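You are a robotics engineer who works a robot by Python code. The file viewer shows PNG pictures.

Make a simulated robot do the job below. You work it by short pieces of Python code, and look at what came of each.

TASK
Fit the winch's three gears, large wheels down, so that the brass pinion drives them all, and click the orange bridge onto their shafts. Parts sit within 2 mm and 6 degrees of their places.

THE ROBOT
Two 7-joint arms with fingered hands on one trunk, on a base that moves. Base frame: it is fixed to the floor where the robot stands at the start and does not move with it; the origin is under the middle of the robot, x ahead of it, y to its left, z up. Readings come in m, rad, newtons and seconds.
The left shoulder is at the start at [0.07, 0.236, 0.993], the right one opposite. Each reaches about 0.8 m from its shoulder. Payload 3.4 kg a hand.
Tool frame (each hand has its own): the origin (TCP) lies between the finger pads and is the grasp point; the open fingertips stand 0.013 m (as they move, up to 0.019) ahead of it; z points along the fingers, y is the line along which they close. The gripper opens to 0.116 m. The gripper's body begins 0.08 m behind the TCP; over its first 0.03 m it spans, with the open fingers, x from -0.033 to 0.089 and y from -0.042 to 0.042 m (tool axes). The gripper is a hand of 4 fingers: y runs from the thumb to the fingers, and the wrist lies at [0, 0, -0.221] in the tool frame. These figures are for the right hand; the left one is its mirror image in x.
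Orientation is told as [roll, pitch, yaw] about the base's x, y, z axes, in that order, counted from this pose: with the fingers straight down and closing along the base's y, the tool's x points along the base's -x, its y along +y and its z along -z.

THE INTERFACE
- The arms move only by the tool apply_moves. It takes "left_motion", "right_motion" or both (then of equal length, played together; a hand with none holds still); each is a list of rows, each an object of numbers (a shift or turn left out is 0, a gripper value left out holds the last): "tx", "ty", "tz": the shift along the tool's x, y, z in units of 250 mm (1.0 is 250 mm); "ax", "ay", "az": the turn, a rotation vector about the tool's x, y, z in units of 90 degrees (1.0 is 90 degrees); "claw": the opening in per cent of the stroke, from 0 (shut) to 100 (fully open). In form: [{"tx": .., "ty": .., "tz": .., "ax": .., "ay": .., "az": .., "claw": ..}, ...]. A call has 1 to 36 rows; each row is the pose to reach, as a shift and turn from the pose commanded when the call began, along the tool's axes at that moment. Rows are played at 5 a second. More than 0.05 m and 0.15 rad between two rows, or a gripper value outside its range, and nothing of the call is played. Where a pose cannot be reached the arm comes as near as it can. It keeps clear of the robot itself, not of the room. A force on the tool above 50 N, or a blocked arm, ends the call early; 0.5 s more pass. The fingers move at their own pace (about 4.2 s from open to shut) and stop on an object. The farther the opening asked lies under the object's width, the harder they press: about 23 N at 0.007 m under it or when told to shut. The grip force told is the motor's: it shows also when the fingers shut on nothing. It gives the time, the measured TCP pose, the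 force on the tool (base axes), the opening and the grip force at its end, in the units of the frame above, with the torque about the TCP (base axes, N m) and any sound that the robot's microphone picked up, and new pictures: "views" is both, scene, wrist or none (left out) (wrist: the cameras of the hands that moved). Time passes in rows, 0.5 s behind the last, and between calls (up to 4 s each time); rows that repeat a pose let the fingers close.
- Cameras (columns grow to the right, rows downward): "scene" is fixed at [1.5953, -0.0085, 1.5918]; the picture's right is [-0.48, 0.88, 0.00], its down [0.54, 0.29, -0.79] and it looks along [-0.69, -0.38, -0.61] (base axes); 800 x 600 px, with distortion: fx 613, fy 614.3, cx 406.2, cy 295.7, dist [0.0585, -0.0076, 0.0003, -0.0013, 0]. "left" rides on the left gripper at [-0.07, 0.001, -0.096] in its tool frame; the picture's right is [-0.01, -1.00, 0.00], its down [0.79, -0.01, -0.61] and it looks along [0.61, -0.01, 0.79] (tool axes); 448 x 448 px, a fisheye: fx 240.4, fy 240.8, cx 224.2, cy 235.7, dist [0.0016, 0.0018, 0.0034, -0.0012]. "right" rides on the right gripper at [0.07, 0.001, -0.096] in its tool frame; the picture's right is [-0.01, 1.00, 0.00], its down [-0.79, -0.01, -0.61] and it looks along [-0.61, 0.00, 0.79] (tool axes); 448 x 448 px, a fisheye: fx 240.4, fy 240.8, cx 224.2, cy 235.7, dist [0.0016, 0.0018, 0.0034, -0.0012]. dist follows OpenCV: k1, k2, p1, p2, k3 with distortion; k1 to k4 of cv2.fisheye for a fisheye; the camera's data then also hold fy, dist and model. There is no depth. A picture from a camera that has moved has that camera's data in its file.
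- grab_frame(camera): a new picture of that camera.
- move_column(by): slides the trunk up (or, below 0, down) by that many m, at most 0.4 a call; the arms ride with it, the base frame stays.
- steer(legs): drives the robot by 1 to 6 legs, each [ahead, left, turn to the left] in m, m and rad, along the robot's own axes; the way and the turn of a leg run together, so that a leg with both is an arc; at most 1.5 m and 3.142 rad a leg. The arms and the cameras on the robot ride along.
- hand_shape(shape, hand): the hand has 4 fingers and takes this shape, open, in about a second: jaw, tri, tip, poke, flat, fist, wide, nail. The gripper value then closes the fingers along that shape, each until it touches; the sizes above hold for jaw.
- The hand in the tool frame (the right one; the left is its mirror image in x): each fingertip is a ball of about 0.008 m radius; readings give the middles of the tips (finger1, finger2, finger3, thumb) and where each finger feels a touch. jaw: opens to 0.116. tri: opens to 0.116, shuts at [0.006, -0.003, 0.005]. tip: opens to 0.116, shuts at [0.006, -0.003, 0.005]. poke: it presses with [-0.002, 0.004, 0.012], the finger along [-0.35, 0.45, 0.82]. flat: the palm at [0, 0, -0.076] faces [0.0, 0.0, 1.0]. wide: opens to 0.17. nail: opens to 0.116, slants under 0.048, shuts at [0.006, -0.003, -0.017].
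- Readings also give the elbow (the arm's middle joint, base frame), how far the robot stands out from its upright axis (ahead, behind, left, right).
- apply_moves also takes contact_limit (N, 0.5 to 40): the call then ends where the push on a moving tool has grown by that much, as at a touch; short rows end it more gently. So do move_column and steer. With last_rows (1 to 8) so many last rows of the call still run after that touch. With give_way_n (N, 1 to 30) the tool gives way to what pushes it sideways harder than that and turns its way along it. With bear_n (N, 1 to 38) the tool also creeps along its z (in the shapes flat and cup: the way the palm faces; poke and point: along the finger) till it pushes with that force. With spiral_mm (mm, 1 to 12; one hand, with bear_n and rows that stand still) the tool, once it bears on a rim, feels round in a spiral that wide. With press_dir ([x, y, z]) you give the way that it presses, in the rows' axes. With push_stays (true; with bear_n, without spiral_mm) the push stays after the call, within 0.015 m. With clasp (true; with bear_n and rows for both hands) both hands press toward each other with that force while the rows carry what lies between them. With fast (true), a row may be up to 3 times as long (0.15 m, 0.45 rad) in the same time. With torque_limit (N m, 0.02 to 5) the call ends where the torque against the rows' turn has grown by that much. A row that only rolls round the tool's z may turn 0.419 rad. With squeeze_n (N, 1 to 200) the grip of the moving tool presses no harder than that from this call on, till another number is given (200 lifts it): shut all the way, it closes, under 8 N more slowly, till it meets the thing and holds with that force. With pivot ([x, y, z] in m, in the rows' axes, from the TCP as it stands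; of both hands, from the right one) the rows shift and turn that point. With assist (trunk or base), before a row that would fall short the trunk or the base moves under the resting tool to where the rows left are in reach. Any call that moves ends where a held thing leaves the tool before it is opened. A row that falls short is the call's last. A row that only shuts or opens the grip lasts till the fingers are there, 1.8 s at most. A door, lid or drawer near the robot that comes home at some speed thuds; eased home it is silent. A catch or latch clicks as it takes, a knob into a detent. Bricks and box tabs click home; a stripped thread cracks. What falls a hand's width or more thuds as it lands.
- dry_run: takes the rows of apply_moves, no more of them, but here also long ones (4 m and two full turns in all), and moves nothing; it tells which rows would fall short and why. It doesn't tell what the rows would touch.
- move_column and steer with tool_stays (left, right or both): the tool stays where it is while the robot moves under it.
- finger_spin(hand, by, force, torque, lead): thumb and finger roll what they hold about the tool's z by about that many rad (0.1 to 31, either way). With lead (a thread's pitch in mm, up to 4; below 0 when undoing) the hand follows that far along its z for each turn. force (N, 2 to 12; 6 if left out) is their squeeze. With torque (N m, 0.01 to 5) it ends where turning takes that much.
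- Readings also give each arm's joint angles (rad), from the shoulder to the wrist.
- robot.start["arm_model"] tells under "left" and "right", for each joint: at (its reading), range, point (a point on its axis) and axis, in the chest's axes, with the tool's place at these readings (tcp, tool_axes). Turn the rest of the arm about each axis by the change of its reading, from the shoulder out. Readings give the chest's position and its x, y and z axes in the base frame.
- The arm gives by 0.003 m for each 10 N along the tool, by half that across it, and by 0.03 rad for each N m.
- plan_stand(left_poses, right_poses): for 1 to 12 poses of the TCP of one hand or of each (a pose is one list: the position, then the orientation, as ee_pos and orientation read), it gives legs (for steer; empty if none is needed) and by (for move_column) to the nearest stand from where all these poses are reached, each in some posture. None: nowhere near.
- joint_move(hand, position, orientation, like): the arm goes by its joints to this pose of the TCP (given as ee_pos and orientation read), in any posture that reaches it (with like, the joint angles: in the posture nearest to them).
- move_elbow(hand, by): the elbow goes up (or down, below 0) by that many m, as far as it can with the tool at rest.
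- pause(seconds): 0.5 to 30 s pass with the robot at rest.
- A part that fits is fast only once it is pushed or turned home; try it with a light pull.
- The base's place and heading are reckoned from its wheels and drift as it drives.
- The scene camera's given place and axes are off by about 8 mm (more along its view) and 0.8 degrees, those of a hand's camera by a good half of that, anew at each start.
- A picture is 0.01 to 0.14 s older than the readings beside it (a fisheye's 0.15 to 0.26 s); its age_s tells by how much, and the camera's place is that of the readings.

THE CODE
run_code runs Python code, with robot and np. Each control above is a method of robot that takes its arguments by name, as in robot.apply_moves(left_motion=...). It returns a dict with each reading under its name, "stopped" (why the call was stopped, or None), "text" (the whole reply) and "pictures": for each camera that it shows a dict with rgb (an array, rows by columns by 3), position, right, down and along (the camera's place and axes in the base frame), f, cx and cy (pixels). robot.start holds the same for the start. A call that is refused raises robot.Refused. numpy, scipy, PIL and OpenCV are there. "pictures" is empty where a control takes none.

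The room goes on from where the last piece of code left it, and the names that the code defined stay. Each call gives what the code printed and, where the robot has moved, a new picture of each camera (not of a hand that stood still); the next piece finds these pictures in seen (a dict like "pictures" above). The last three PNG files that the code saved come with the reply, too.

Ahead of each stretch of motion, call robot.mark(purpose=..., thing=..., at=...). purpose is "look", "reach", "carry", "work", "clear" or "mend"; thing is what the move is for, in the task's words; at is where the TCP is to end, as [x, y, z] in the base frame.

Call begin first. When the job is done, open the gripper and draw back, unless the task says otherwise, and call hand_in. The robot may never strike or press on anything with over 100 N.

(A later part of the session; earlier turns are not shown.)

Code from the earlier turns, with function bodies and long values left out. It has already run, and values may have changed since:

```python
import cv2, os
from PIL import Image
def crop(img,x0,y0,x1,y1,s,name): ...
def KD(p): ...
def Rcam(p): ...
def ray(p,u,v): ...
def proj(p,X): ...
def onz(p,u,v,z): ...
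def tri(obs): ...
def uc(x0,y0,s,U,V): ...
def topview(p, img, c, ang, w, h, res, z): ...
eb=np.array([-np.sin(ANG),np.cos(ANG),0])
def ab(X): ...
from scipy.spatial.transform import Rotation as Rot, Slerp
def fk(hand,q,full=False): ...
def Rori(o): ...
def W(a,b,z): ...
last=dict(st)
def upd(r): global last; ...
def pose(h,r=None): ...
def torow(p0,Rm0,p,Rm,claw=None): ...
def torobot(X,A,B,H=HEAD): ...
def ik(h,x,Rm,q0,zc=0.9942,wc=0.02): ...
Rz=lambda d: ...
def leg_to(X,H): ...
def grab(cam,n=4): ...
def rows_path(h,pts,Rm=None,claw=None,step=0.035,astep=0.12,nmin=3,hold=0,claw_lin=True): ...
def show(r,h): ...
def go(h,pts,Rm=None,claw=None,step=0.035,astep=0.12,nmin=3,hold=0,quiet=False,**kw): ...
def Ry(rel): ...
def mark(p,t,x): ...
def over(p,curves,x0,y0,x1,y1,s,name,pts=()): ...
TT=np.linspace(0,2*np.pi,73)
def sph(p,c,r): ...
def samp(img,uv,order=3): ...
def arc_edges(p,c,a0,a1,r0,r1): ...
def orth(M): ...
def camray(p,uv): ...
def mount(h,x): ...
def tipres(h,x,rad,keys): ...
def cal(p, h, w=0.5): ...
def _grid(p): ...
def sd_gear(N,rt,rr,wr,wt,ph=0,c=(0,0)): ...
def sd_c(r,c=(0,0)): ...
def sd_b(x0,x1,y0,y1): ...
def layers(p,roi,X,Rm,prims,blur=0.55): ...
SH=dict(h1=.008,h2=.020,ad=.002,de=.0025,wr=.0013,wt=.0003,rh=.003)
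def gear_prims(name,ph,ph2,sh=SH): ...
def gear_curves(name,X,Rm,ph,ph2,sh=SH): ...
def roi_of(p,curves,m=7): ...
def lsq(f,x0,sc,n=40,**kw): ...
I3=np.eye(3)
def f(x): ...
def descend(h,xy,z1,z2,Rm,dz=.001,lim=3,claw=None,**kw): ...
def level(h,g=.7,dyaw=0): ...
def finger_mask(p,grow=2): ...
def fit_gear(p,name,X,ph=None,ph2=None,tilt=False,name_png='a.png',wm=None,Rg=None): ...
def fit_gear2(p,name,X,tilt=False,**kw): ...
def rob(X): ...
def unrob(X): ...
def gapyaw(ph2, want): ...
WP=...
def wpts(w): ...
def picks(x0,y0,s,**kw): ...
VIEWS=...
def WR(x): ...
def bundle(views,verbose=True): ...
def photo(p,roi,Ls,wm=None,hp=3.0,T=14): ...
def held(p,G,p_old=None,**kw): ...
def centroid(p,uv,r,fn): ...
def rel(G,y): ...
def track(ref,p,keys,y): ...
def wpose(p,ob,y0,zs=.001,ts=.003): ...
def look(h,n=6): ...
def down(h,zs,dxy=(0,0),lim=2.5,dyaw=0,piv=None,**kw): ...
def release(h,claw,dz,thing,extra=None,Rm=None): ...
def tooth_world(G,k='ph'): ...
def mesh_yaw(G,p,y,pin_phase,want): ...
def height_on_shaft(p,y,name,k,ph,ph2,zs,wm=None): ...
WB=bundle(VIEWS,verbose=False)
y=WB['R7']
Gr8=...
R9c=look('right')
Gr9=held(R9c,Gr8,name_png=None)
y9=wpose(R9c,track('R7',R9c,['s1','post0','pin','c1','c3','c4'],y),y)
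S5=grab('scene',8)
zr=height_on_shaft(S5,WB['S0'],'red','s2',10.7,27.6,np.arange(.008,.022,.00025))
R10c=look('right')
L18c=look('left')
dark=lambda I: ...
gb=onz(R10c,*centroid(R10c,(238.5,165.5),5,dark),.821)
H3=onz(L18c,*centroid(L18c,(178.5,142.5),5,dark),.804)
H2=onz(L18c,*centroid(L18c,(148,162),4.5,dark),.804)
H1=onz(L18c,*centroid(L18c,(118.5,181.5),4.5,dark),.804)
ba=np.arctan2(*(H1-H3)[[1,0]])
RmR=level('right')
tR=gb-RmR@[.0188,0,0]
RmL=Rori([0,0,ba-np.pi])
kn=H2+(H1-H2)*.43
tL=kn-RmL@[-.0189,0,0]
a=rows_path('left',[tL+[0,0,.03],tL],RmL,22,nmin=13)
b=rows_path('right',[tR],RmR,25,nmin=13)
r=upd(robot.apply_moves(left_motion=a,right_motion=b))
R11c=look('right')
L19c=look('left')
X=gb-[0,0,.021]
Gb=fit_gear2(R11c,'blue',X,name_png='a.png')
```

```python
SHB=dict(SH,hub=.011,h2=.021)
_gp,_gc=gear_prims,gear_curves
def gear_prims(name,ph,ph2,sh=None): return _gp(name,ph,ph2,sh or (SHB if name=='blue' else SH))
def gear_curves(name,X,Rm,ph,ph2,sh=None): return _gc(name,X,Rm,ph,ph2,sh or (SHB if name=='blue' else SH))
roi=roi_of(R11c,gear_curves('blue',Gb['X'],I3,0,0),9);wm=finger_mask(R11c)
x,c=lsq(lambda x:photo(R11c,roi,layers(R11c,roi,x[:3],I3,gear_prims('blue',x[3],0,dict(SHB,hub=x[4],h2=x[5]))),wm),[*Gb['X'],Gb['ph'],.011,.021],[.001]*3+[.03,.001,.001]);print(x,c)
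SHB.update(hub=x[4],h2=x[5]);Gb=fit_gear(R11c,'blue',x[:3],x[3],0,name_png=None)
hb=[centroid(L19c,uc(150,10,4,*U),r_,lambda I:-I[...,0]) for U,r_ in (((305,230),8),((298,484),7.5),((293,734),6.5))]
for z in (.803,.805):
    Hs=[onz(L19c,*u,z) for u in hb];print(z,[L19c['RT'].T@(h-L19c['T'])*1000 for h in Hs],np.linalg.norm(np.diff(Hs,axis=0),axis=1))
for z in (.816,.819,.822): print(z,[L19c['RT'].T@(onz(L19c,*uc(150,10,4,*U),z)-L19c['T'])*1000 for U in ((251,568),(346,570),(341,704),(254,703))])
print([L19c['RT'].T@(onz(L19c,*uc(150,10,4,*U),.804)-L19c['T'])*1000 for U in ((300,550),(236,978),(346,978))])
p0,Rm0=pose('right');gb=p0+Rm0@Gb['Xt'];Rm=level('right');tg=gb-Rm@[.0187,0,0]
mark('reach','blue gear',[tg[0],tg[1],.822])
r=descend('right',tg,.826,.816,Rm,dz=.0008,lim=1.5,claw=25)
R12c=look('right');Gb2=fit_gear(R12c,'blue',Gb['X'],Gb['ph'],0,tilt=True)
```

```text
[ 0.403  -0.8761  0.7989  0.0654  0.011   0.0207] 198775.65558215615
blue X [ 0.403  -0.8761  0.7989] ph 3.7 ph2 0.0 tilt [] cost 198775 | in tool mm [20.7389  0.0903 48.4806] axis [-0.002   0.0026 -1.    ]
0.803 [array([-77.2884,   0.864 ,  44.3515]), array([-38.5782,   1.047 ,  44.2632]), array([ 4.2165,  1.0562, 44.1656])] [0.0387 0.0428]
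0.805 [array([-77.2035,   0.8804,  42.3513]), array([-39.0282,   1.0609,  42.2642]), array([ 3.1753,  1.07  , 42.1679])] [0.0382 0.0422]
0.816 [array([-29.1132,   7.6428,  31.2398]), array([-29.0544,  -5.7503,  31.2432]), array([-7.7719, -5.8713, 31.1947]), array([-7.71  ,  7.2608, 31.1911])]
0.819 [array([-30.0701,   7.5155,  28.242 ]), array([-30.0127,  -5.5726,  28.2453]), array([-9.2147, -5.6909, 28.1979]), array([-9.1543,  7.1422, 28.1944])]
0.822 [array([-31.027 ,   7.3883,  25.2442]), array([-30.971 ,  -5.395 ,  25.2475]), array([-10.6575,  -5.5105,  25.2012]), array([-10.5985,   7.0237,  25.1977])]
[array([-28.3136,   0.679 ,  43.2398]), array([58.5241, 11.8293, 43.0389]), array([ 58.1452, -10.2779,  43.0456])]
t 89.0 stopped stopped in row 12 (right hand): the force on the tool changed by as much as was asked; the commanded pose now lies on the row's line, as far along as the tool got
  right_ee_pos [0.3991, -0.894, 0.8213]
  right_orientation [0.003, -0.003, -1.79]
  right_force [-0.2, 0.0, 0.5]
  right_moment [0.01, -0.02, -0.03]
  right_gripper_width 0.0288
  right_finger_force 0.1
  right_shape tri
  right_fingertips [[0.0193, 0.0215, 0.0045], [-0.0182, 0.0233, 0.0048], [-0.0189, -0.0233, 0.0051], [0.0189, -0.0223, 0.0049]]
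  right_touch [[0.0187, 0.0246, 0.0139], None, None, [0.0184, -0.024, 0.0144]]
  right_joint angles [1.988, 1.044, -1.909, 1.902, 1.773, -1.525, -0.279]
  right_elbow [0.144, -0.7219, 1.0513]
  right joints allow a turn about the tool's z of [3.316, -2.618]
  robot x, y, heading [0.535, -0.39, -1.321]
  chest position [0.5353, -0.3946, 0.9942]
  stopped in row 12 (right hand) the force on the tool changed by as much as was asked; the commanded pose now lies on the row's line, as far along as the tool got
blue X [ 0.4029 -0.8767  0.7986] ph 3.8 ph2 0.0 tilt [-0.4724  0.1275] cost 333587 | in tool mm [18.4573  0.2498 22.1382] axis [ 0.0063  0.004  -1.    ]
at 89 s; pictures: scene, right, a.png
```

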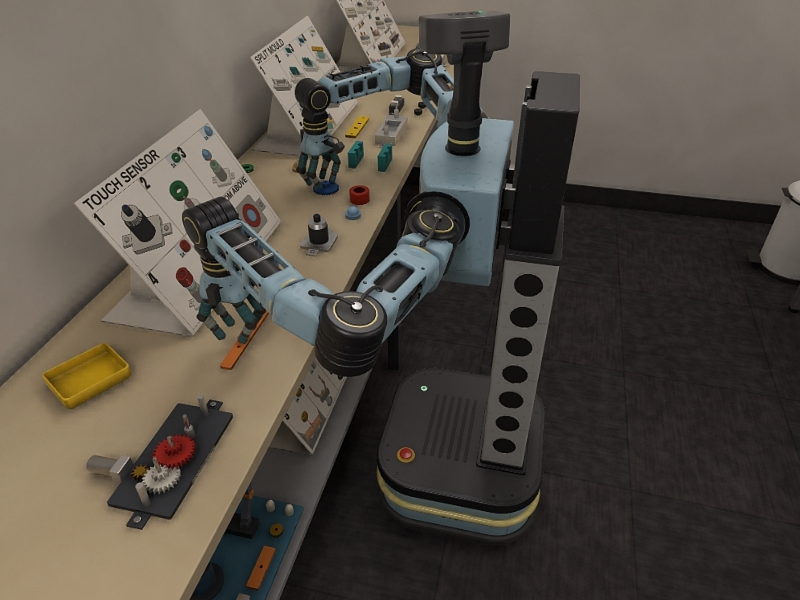

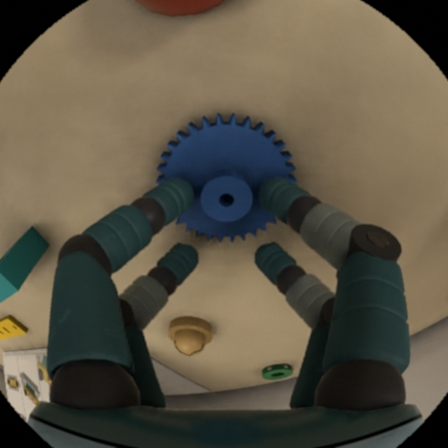

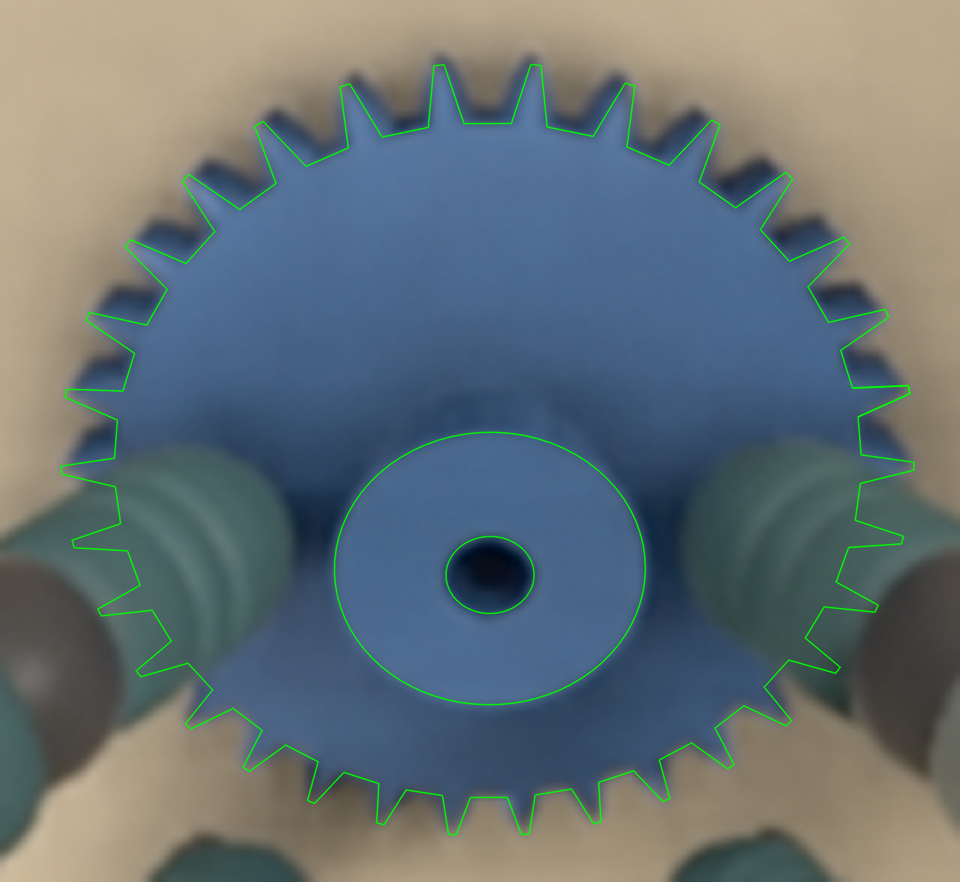

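```python
r=upd(robot.apply_moves(right_motion=[dict(claw=12)]*2,squeeze_n=8));print(r['right_gripper_width'],r['right_finger_force'],r['right_touch'],r['right_force'])
if 0.016<r['right_gripper_width']<0.024:
    p0,Rm0=pose('right');tR=p0+[0,0,.125]+eb*.035
    pL,RL=pose('left');tL=pL+RL@[-.0225+.0189,.001,0];tL[2]=.8175
    mark('carry','blue gear',tR)
    b=rows_path('right',[p0+[0,0,.08],tR],None,None,nmin=10);a=rows_path('left',[tL],None,18,nmin=10)
    r=upd(robot.apply_moves(left_motion=a,right_motion=b));print(r['stopped'],r['left_ee_pos'],r['left_force'],r.get('left_touch'),r['right_ee_pos'],r['right_gripper_width'])
    R13c=look('right');Gb3=held(R13c,Gb2,name_png=None);L20c=look('left');crop(L20c['u8'],150,10,300,290,3,'b.png')
```

```text
0.0163 4.0 [[0.018, 0.0121, 0.0057], None, None, [0.018, -0.0117, 0.0059]] [0.0, 0.2, 1.0]
None [0.9831, -0.6873, 0.8166] [0.0, 0.6, 0.3] None [0.3904, -0.8607, 0.9469] 0.0174
blue X [ 0.3934 -0.8438  0.9242] ph 3.6 ph2 0.0 tilt [ 0.0952 -0.0805] cost 690903 | in tool mm [17.7042  0.028  22.5226] axis [ 0.0043  0.003  -1.    ]
at 93 s; pictures: scene, right, left, b.png
```

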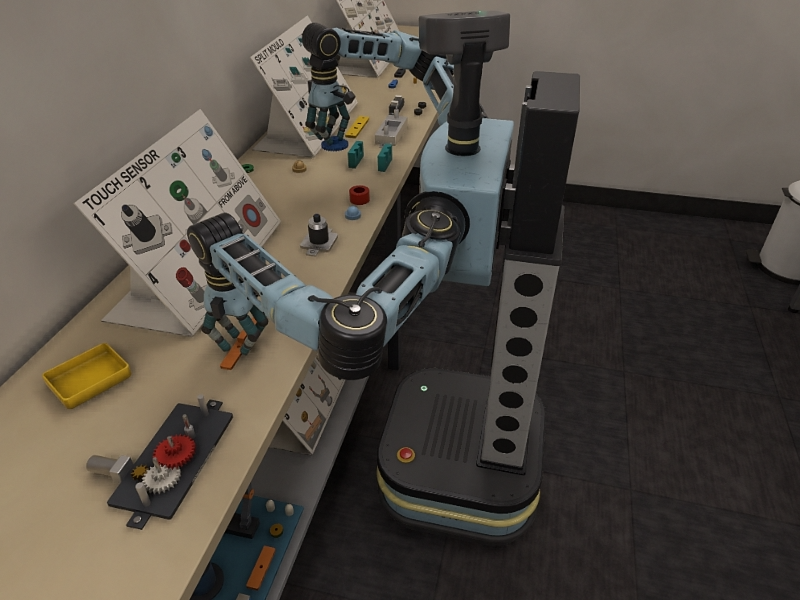

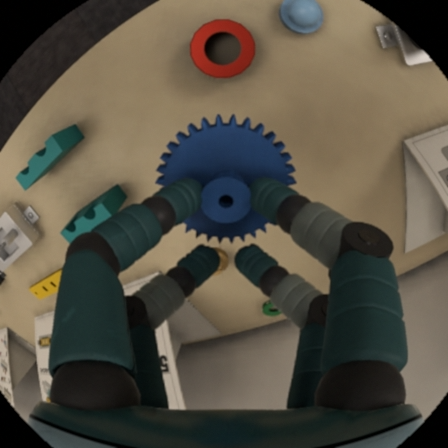

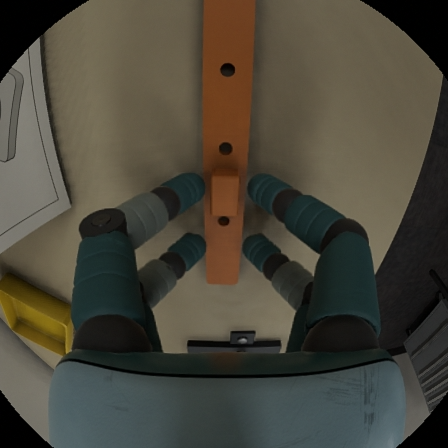

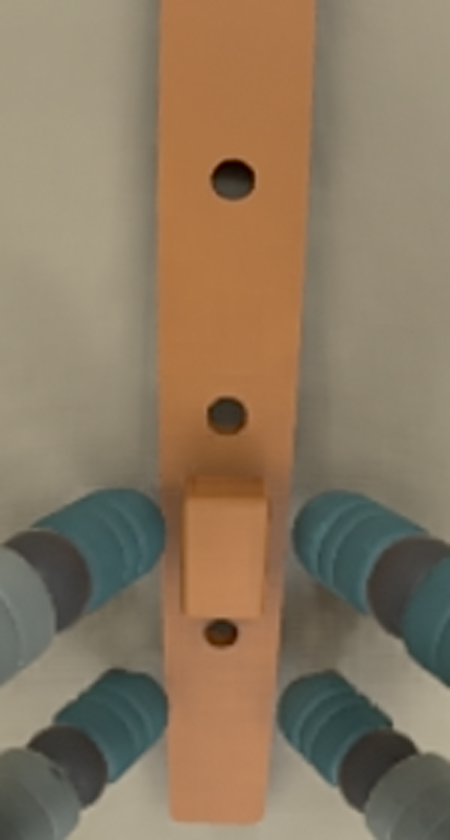

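```python
print('right force',last['right_finger_force'],last['right_fingertips'])
pL,RL=pose('left');mark('reach','orange bridge',pL+[0,0,.001])
r=upd(robot.apply_moves(left_motion=[dict(claw=0,tz=-.001/.25)]*2,squeeze_n=12));print(r['left_gripper_width'],r['left_finger_force'],r.get('left_touch'),r['left_force'],r['left_fingertips'],r['left_ee_pos'])
L21c=look('left')
def holes(p,guess): return [centroid(p,centroid(p,u,r_,lambda I:-I[...,0]),r_,lambda I:-I[...,0]) for u,r_ in zip(guess,(10.5,9.5,7))]
hb21=holes(L21c,[(227.5,69.5),(225.5,148),(223.5,221)]);print(hb21)
if .007<r['left_gripper_width']<.016:
    pL,RL=pose('left');mark('carry','orange bridge',pL+[0,0,.11])
    r=go('left',[pL+[0,0,.11]],step=.014,quiet=True);print(r['stopped'],r['left_gripper_width'],r['left_finger_force'],r.get('left_touch'),r['left_ee_pos'])
    L22c=look('left');hb22=holes(L22c,hb21);print(hb22)
    a=np.hstack([cv2.resize(p['u8'][0:300,160:290],None,fx=3,fy=3,interpolation=cv2.INTER_CUBIC) for p in (L21c,L22c)]);Image.fromarray(a).save('a.png')
```

```text
right force 3.8 [[0.0189, 0.0168, 0.0044], [-0.0181, 0.0118, 0.0021], [-0.0195, -0.0108, 0.0024], [0.019, -0.0179, 0.0043]]
0.009 12.1 [[-0.0186, 0.007, 0.0041], [0.0193, 0.0115, 0.0142], [0.0179, -0.0101, 0.0144], [-0.0189, -0.006, 0.0039]] [-0.3, 0.1, 0.8] [[-0.0191, 0.0136, 0.0041], [0.0181, 0.0112, 0.0044], [0.0184, -0.0092, 0.0046], [-0.019, -0.0116, 0.004]] [0.9833, -0.6871, 0.818]
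[(np.float64(225.74833342328333), np.float64(68.8343946989899)), (np.float64(223.99922155924915), np.float64(147.98637412380432)), (np.float64(223.1036001462138), np.float64(220.1908709881138))]
None 0.009 12.2 [[-0.0189, 0.0077, 0.0044], [0.0184, 0.0116, 0.0142], [0.0181, -0.0095, 0.0139], [-0.0189, -0.0057, 0.004]] [0.983, -0.6872, 0.9297]
[(np.float64(225.6162313894812), np.float64(68.35334541230314)), (np.float64(223.6408091766418), np.float64(154.94079563430478)), (np.float64(224.45356741578735), np.float64(222.76461514984152))]
at 97 s; pictures: scene, left, a.png
```

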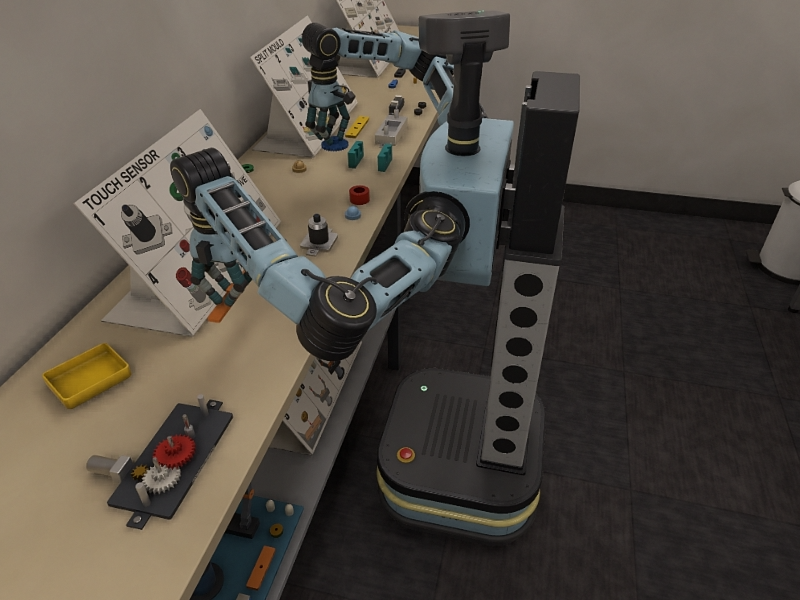

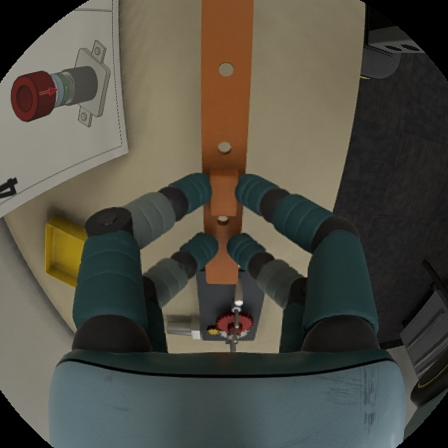

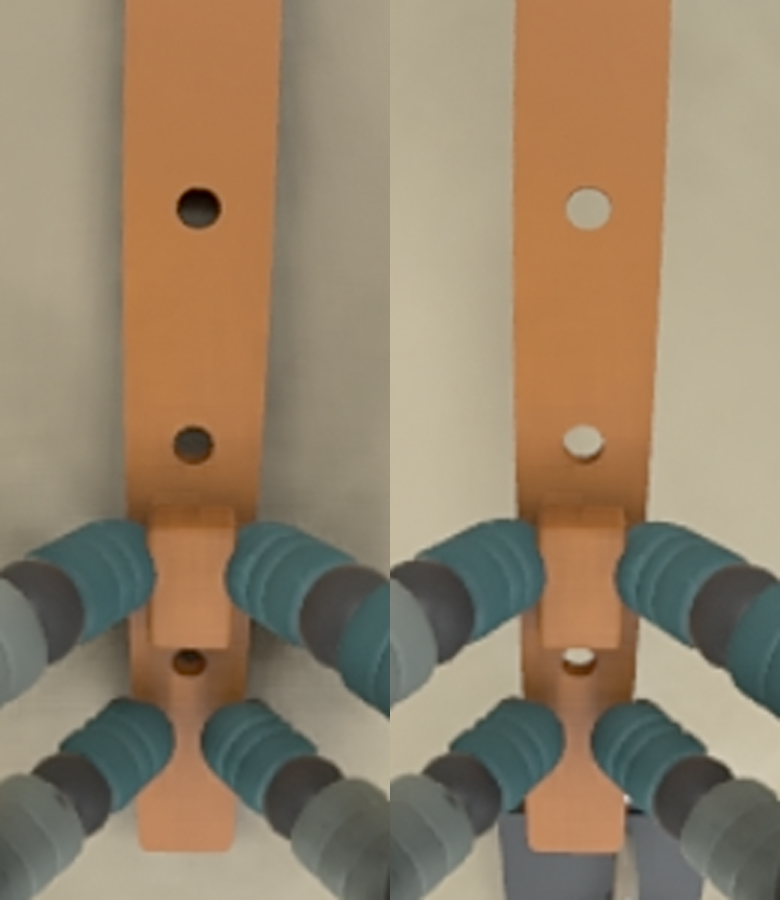

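```python
s3=y[:3]+WR(y)@wpts(WP)['s3'];print(rob(s3));dy=rob(s3)[1]+.02
pL,RL=pose('left');RmB=Rot.from_rotvec([0,0,np.pi-1e-3]).as_matrix()@RL
mid=Rot.from_rotvec([0,0,np.pi/2]).as_matrix()@RL
t=robot.dry_run(left_motion=[torow(pL,RL,unrob([.40,.17,.93]),mid),torow(pL,RL,unrob([.385,-.015,.91]),RmB),torow(pL,RL,unrob([.385,-.015,.86]),RmB)])['text'];print(t)
if 'every row' in t:
    mark('carry','blue gear',s3)
    r=upd(robot.steer(legs=[[0,float(dy),-.008]]));print(r['stopped'],r['robot x, y, heading'],r['left_gripper_width'],r['right_gripper_width'])
    R14c=look('right');Gb4=held(R14c,Gb3,name_png=None);crop(R14c['u8'],280,0,448,168,5,'a.png')
```

```text
[0.3827 0.57   0.8545]
every row is in reach
left fingertips at the last pose, as now bent (base frame): [[0.631, -0.75, 0.856], [0.594, -0.76, 0.855], [0.599, -0.781, 0.855], [0.637, -0.774, 0.856]]
None [1.1073, -0.2526, -1.323] 0.009 0.0174
blue X [ 0.9636 -0.7025  0.9244] ph 3.6 ph2 36.0 tilt [0.085  0.0313] cost 699459 | in tool mm [17.7128  0.0381 22.4361] axis [ 0.003   0.0038 -1.    ]
at 101 s; pictures: scene, right, left, a.png
```

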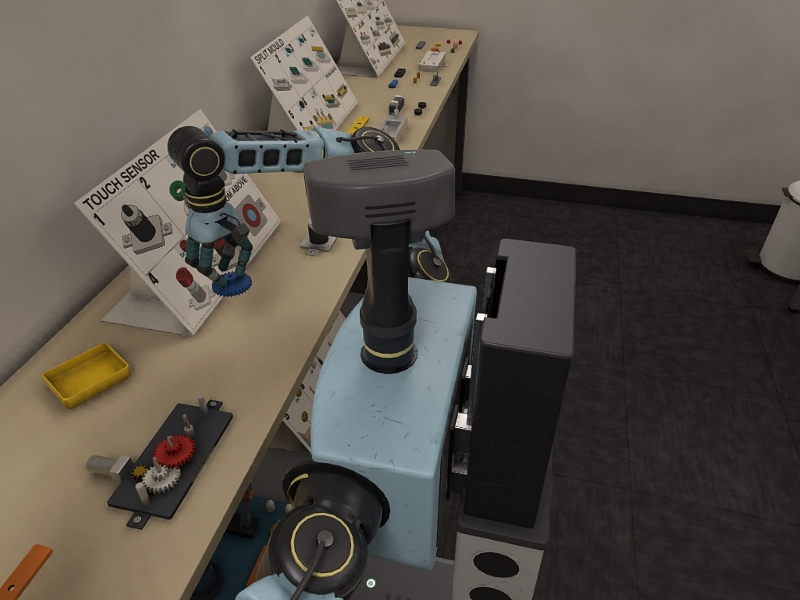

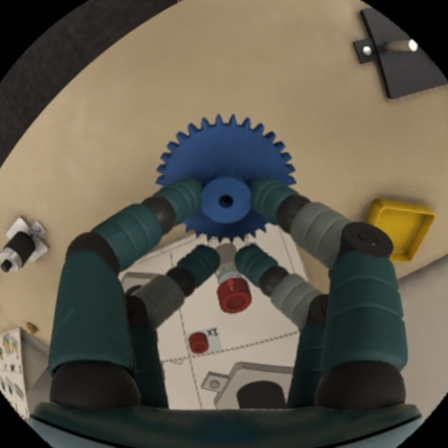

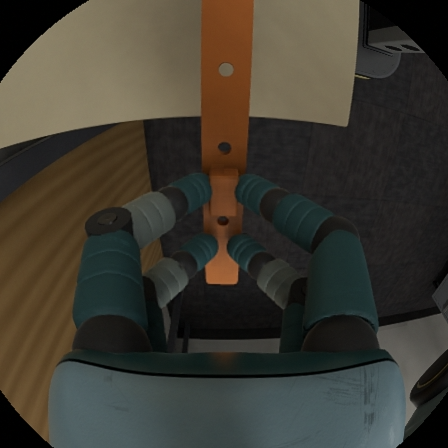

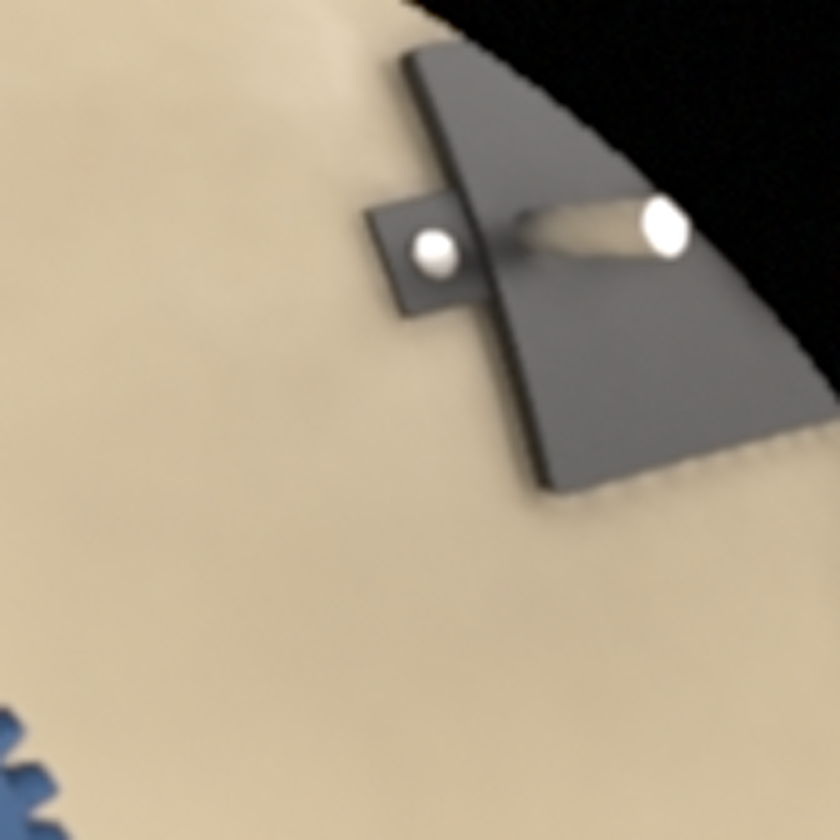

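```python
y=wpose(R14c,picks(280,0,5,post4=(665,227),c1=(410,48),c2=(556,495)),y)
yw=mesh_yaw(Gb4,R14c,y,27.6,y[5]-np.radians(121));Rm=Rori([0,0,yw]);print('yaw rel winch',np.degrees(yw-y[5])+90)
top=y[:3]+WR(y)@wpts(WP)['s3'];tg=top+[0,0,.012]-Rm@Gb4['Xt'];print(tg)
mark('carry','blue gear',tg-[0,0,.041])
r=go('right',[tg+[0,0,.03],tg],Rm,step=.025,quiet=True);print(r['stopped'],r['right_ee_pos'],r['right_orientation'],r['right_finger_force'])
R15c=look('right',8);Gb5=held(R15c,Gb4,name_png=None);crop(R15c['u8'],220,20,420,190,5,'b.png');crop(R15c['u8'],100,110,190,200,8,'a.png')
print({k:np.round((proj(R15c,WR(y)@v+y[:3])[0]-[220,20]+.5)*5-.5).tolist() for k,v in wpts(WP).items()})
```

```text
winch [ 1.2635 -0.6046  0.806 ] [-0.2054 -0.0285 14.0043] res px 0.6607241062095
yaw rel winch -30.50724562351043
[ 1.1797 -0.641   0.8892]
None [1.1814, -0.6406, 0.8861] [-0.002, -0.002, -1.861] 3.5
blue X [ 1.1856 -0.6236  0.8651] ph 3.5 ph2 36.0 tilt [0.6146 1.0331] cost 641146 | in tool mm [17.9995 -0.0789 21.4798] axis [-0.0021  0.0242 -0.9997]
{'s1': [689.0, 441.0], 's2': [378.0, 585.0], 's3': [22.0, 771.0], 'col1': [527.0, 389.0], 'col2': [302.0, 514.0], 'col3': [23.0, 685.0], 'pin': [629.0, 612.0], 'post0': [918.0, 325.0], 'post4': [-292.0, 933.0], 'c1': [-451.0, 628.0], 'c2': [-91.0, 1071.0], 'c3': [692.0, 12.0], 'c4': [887.0, 595.0]}
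at 104 s; pictures: scene, right, b.png, a.png
```

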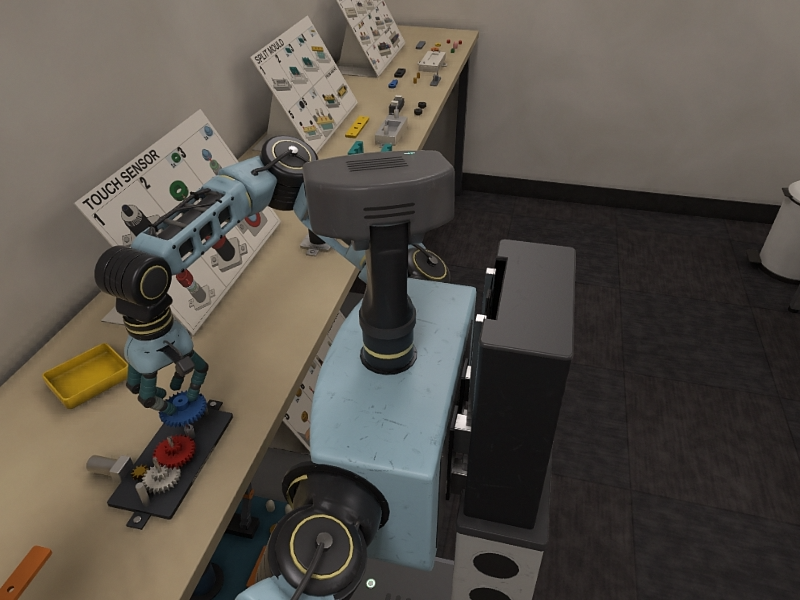

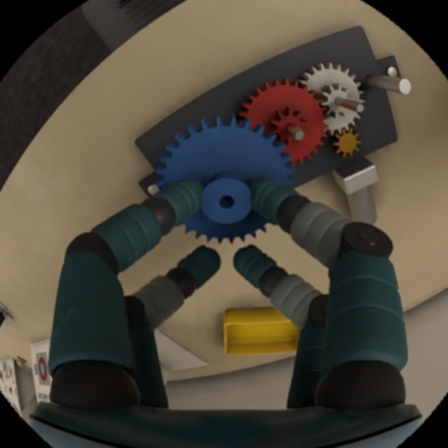

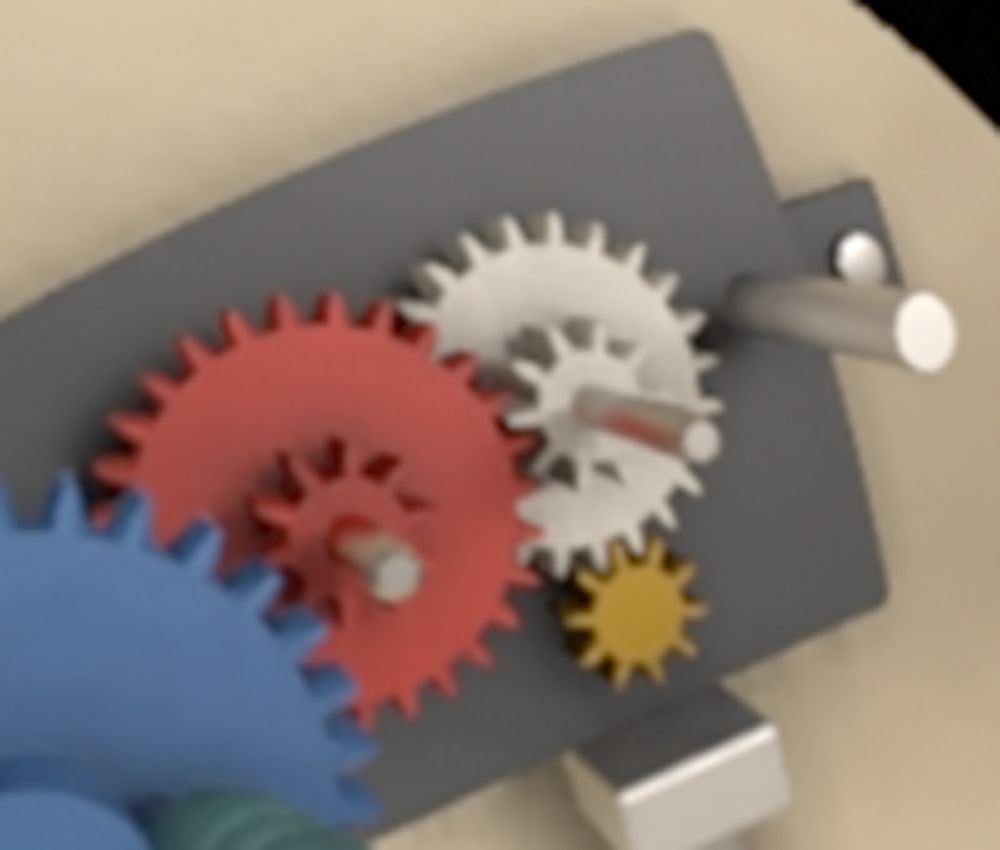

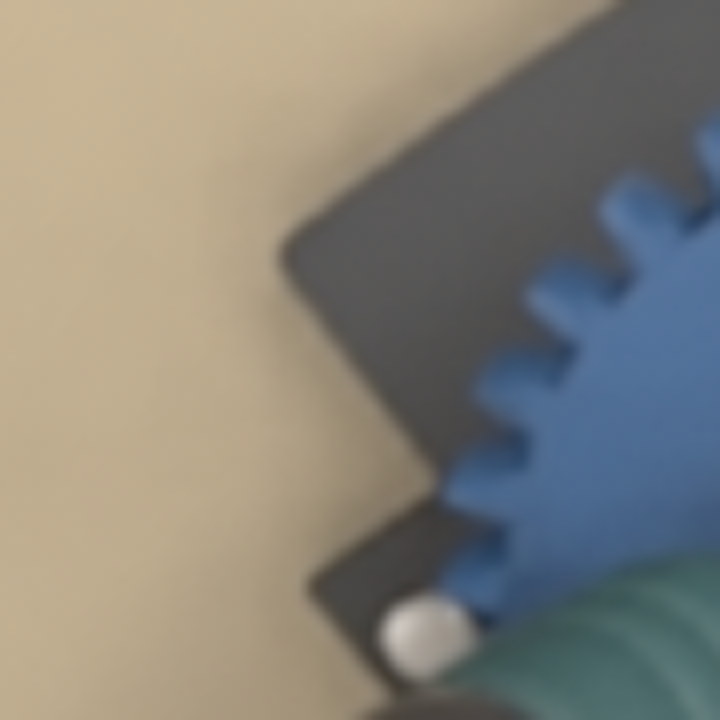

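```python
ob=picks(220,20,5,s1=(702,441),s2=(398,574),post0=(925,332),pin=(637,612),c3=(706,24),c4=(891,600));ob['c1']=uc(100,110,8,272,252)
VIEWS['R15']=(R15c,ob,[1.262,-.6,.806],13.5)
WB=bundle(VIEWS,verbose=False);y=WB['R15'];print(y[:3],np.degrees(y[3:]),{k:np.round(proj(R15c,WR(y)@wpts(WP)[k]+y[:3])[0]-ob[k],1).tolist() for k in ob})
Gb5=held(R15c,Gb4,name_png=None)
rel(Gb5,y);print('s3 x',-(WP['d1']+WP['d2'])*1000);top=y[:3]+WR(y)@wpts(WP)['s3'];d=top-Gb5['X']+[0,0,.0025];print(d)
if np.hypot(*d[:2])<.004:
    p0,Rm0=pose('right');r=go('right',[p0+d],step=.005,quiet=True);print(r['right_ee_pos'],r['right_force'],r['stopped'])
    R16c=look('right');Gb6=held(R16c,Gb5,name_png=None);y16=wpose(R16c,track('R15',R16c,['s1','s2','post0','pin','c1','c3','c4'],y),y);rel(Gb6,y16)
```

```text
{'d1': 38.42, 'd2': 42.52, 'dp': 34.49, 'p0': 39.32, 'p4': 45.75, 'hs': 48.74, 'hp': 41.93, 'c1': 1.87, 'dc': 9.02, 'hb': 8.79, 'xa': 50.6, 'xb': -138.16, 'ya': 41.5, 'yb': -55.39}
[ 1.2664 -0.6054  0.8037] [-0.4694 -0.1026 13.1759] {'s1': [-0.1, -0.1], 's2': [-0.0, 0.1], 'post0': [0.0, 0.0], 'pin': [0.1, -0.2], 'c3': [0.2, 0.0], 'c4': [-0.2, -0.0], 'c1': [-0.1, 0.1]}
blue X [ 1.1856 -0.6236  0.8651] ph 3.5 ph2 36.0 tilt [0.6146 1.0331] cost 641146 | in tool mm [17.9995 -0.0789 21.4798] axis [-0.0021  0.0242 -0.9997]
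in winch frame mm [-82.833    0.2623  61.3786] axis [ 0.0208 -0.0218  0.9995] phases [ 8.9 18.8]
s3 x -80.9323595245681
[ 0.0019  0.0001 -0.0101]
[1.1834, -0.6409, 0.8777] [-0.2, -0.1, -0.9] None
blue X [ 1.1875 -0.6239  0.856 ] ph 3.6 ph2 36.0 tilt [-0.0517 -0.05  ] cost 690288 | in tool mm [17.9637 -0.2088 21.5886] axis [-0.0015  0.0231 -0.9997]
winch [ 1.2663 -0.6047  0.806 ] [-0.3322 -0.0172 13.6213] res px 0.3121060327739258
in winch frame mm [-81.1661  -0.4762  49.9613] axis [ 0.0184 -0.0179  0.9997] phases [ 8.5 18.4]
at 105 s; pictures: scene, right
```

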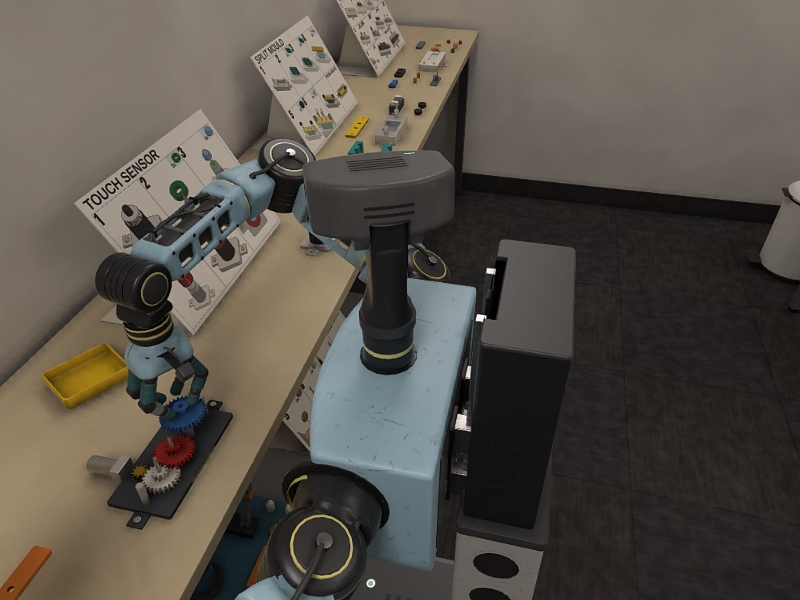

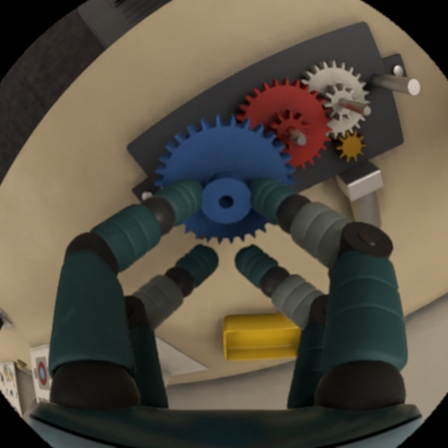

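```python
mark('carry','blue gear',pose('right')[0]-[0,0,.030])
r=down('right',list(range(1,9))+list(range(10,20,2))+list(range(19,35)),dxy=(WR(y16)@[.0002,.0004,0])[:2],lim=3.5)
R17c=look('right');Gb7=held(R17c,Gb6,name_png=None);y17=wpose(R17c,track('R15',R17c,['s1','s2','post0','pin','c1','c3','c4'],y),y);rel(Gb7,y17)
crop(R17c['u8'],140,70,400,270,4,'a.png')
```

```text
stopped in row 27 (right hand): the force on the tool changed by as much as was asked; the commanded pose now lies on the row's line, as far along as the tool got | [1.1831, -0.64, 0.8503] F [-0.7, 0.7, 2.1] w 0.0178 touch [[0.0182, 0.0119, 0.0049], None, None, [0.0184, -0.0127, 0.0058]] []
blue X [ 1.1868 -0.6232  0.8282] ph 3.6 ph2 36.0 tilt [-1.3189 -0.9098] cost 538033 | in tool mm [17.8933 -0.0933 21.0963] axis [ 0.016   0.0012 -0.9999]
drop s1 0.85
drop post0 0.22
drop c3 0.67
winch [ 1.2656 -0.6044  0.8071] [-0.4147  0.0451 13.5368] res px 0.331942439874922
in winch frame mm [-81.0786  -0.0526  20.933 ] axis [0.0056 0.0054 1.    ] phases [ 8.4 18.3]
at 111 s; pictures: scene, right, a.png
```

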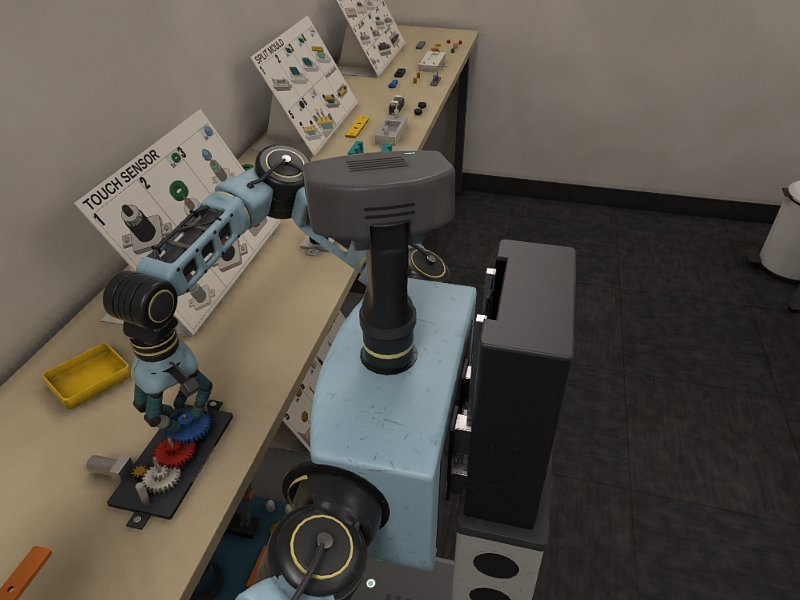

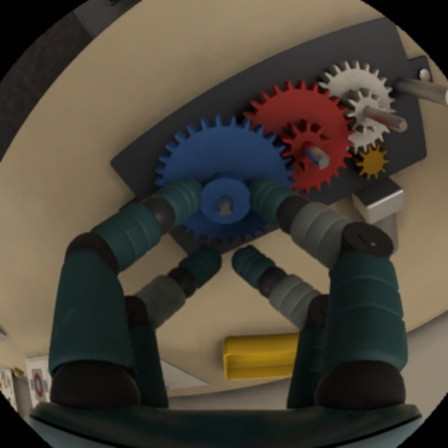

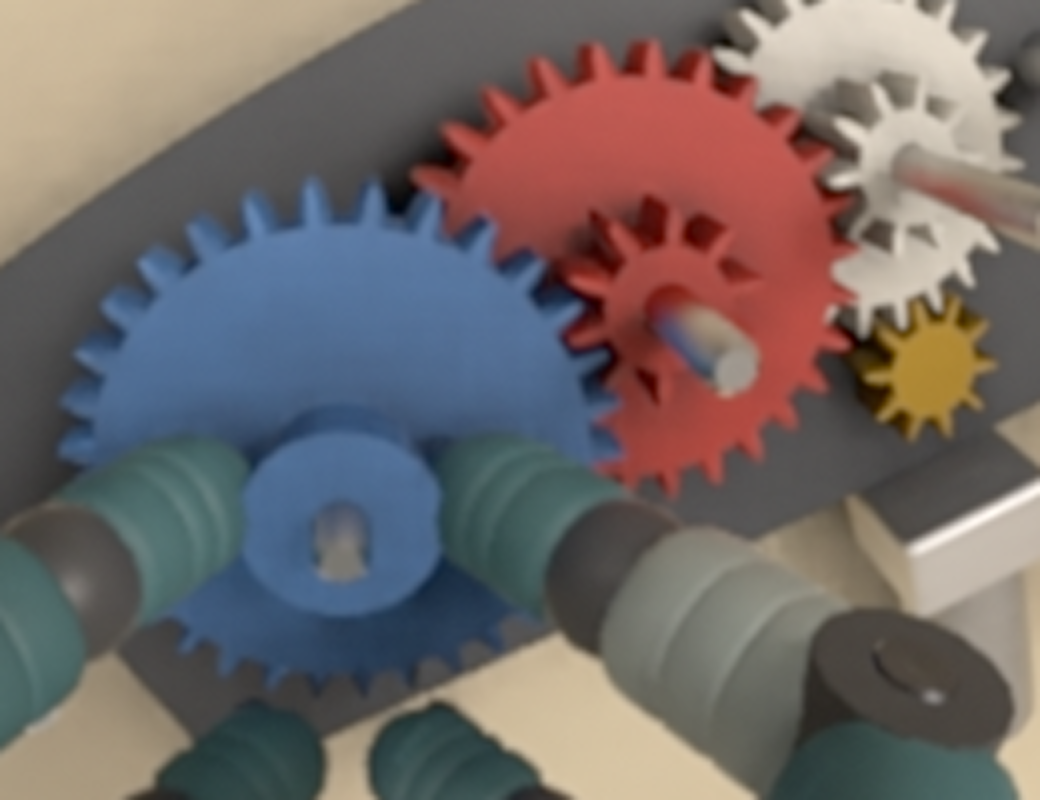

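```python
r=release('right',26,.085,'blue gear',extra=unrob([.34,-.27,.94]))
S6=grab('scene',8);crop(S6['u8'],115,385,235,510,7,'a.png')
print('blue bottom',height_on_shaft(S6,WB['S0'],'blue','s3',8.4,0,np.arange(.016,.03,.00025)),'collar',(WP['c1']+2*WP['dc'])*1000)
# bridge model: origin at the first hole's bottom, x towards the short end's opposite (as the winch frame)
BD=dict(t=.0045,w=.011,xa=.047,xb=-.1355,k0=-.0485,k1=-.0695,kw=.0065,kh=.018,rh=.003)
def bridge_prims(B=None):
    B=B or BD;x2=-WP['d1'];x3=x2-WP['d2'];bx=sd_b(B['xb'],B['xa'],-B['w'],B['w'])
    f=lambda x,y:np.maximum(bx(x,y),B['rh']-np.minimum(np.hypot(x,y),np.minimum(np.hypot(x-x2,y),np.hypot(x-x3,y))))
    return [(f,0,B['t'],4),(sd_b(B['k1'],B['k0'],-B['kw'],B['kw']),B['t'],B['kh'],6)]
def bridge_curves(y,B=None):
    B=B or BD;rc=lambda a,b,w,z:np.vstack([np.linspace(u,v,20) for u,v in zip([(a,-w,z),(b,-w,z),(b,w,z),(a,w,z)],[(b,-w,z),(b,w,z),(a,w,z),(a,-w,z)])])
    C=[rc(B['xa'],B['xb'],B['w'],B['t']),rc(B['k0'],B['k1'],B['kw'],B['kh'])]+[np.c_[x+B['rh']*np.cos(TT),B['rh']*np.sin(TT),0*TT+B['t']] for x in (0,-WP['d1'],-WP['d1']-WP['d2'])]
    return [c@WR(y).T+y[:3] for c in C]
roiB=(188,4,265,298)
h=onz(L20c,227.5,69.5,.804);yb=np.array([h[0],h[1],.7995,0,0,ba+np.pi]);ks=['t','w','xb','k0','k1','kw','kh','rh']
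def fB(x):
    B=dict(BD,**dict(zip(ks,x[8:])));pr_=bridge_prims(B)
    return np.r_[photo(L20c,roiB,layers(L20c,roiB,x[:3],WR([0,0,0,0,0,x[3]]),pr_),m20),photo(L22c,roiB,layers(L22c,roiB,x[4:7],WR([0,0,0,0,0,x[7]]),pr_),m22)]
m20=finger_mask(L20c);m22=finger_mask(L22c);m22[262:,:]*=1;h2=onz(L22c,226,69.5,.804+.1125)
x,c=lsq(fB,[*yb[:3],yb[5],h2[0],h2[1],.912,yb[5]]+[BD[k] for k in ks],[.001]*3+[.01]+[.001]*3+[.01]+[.001,.0005,.001,.001,.001,.0005,.001,.0003],n=25)
print(x[:8],{k:round(v*1000,2) for k,v in zip(ks,x[8:])});B2=dict(BD,**dict(zip(ks,x[8:])))
yb22=np.array([*x[4:7],0,0,x[7]]);print(L22c['RT'].T@(yb22[:3]-L22c['T']))
over(L22c,bridge_curves(yb22,B2),170,40,280,300,4,'b.png')
```

```text
None [0.9289, -0.6498, 0.9403] 0.0306 [0.0, -1.0, 0.5]
blue bottom 20.500000000000004 collar 19.902654724740195
[ 0.9109 -0.7046  0.7982  3.3718  0.9107 -0.7062  0.9103  3.3753] {'t': np.float64(4.51), 'w': np.float64(11.01), 'xb': np.float64(-135.5), 'k0': np.float64(-49.17), 'k1': np.float64(-67.15), 'kw': np.float64(6.01), 'kh': np.float64(20.53), 'rh': np.float64(3.37)}
[-0.0751  0.0013  0.0182]
at 118 s; pictures: scene, right, a.png, b.png
```

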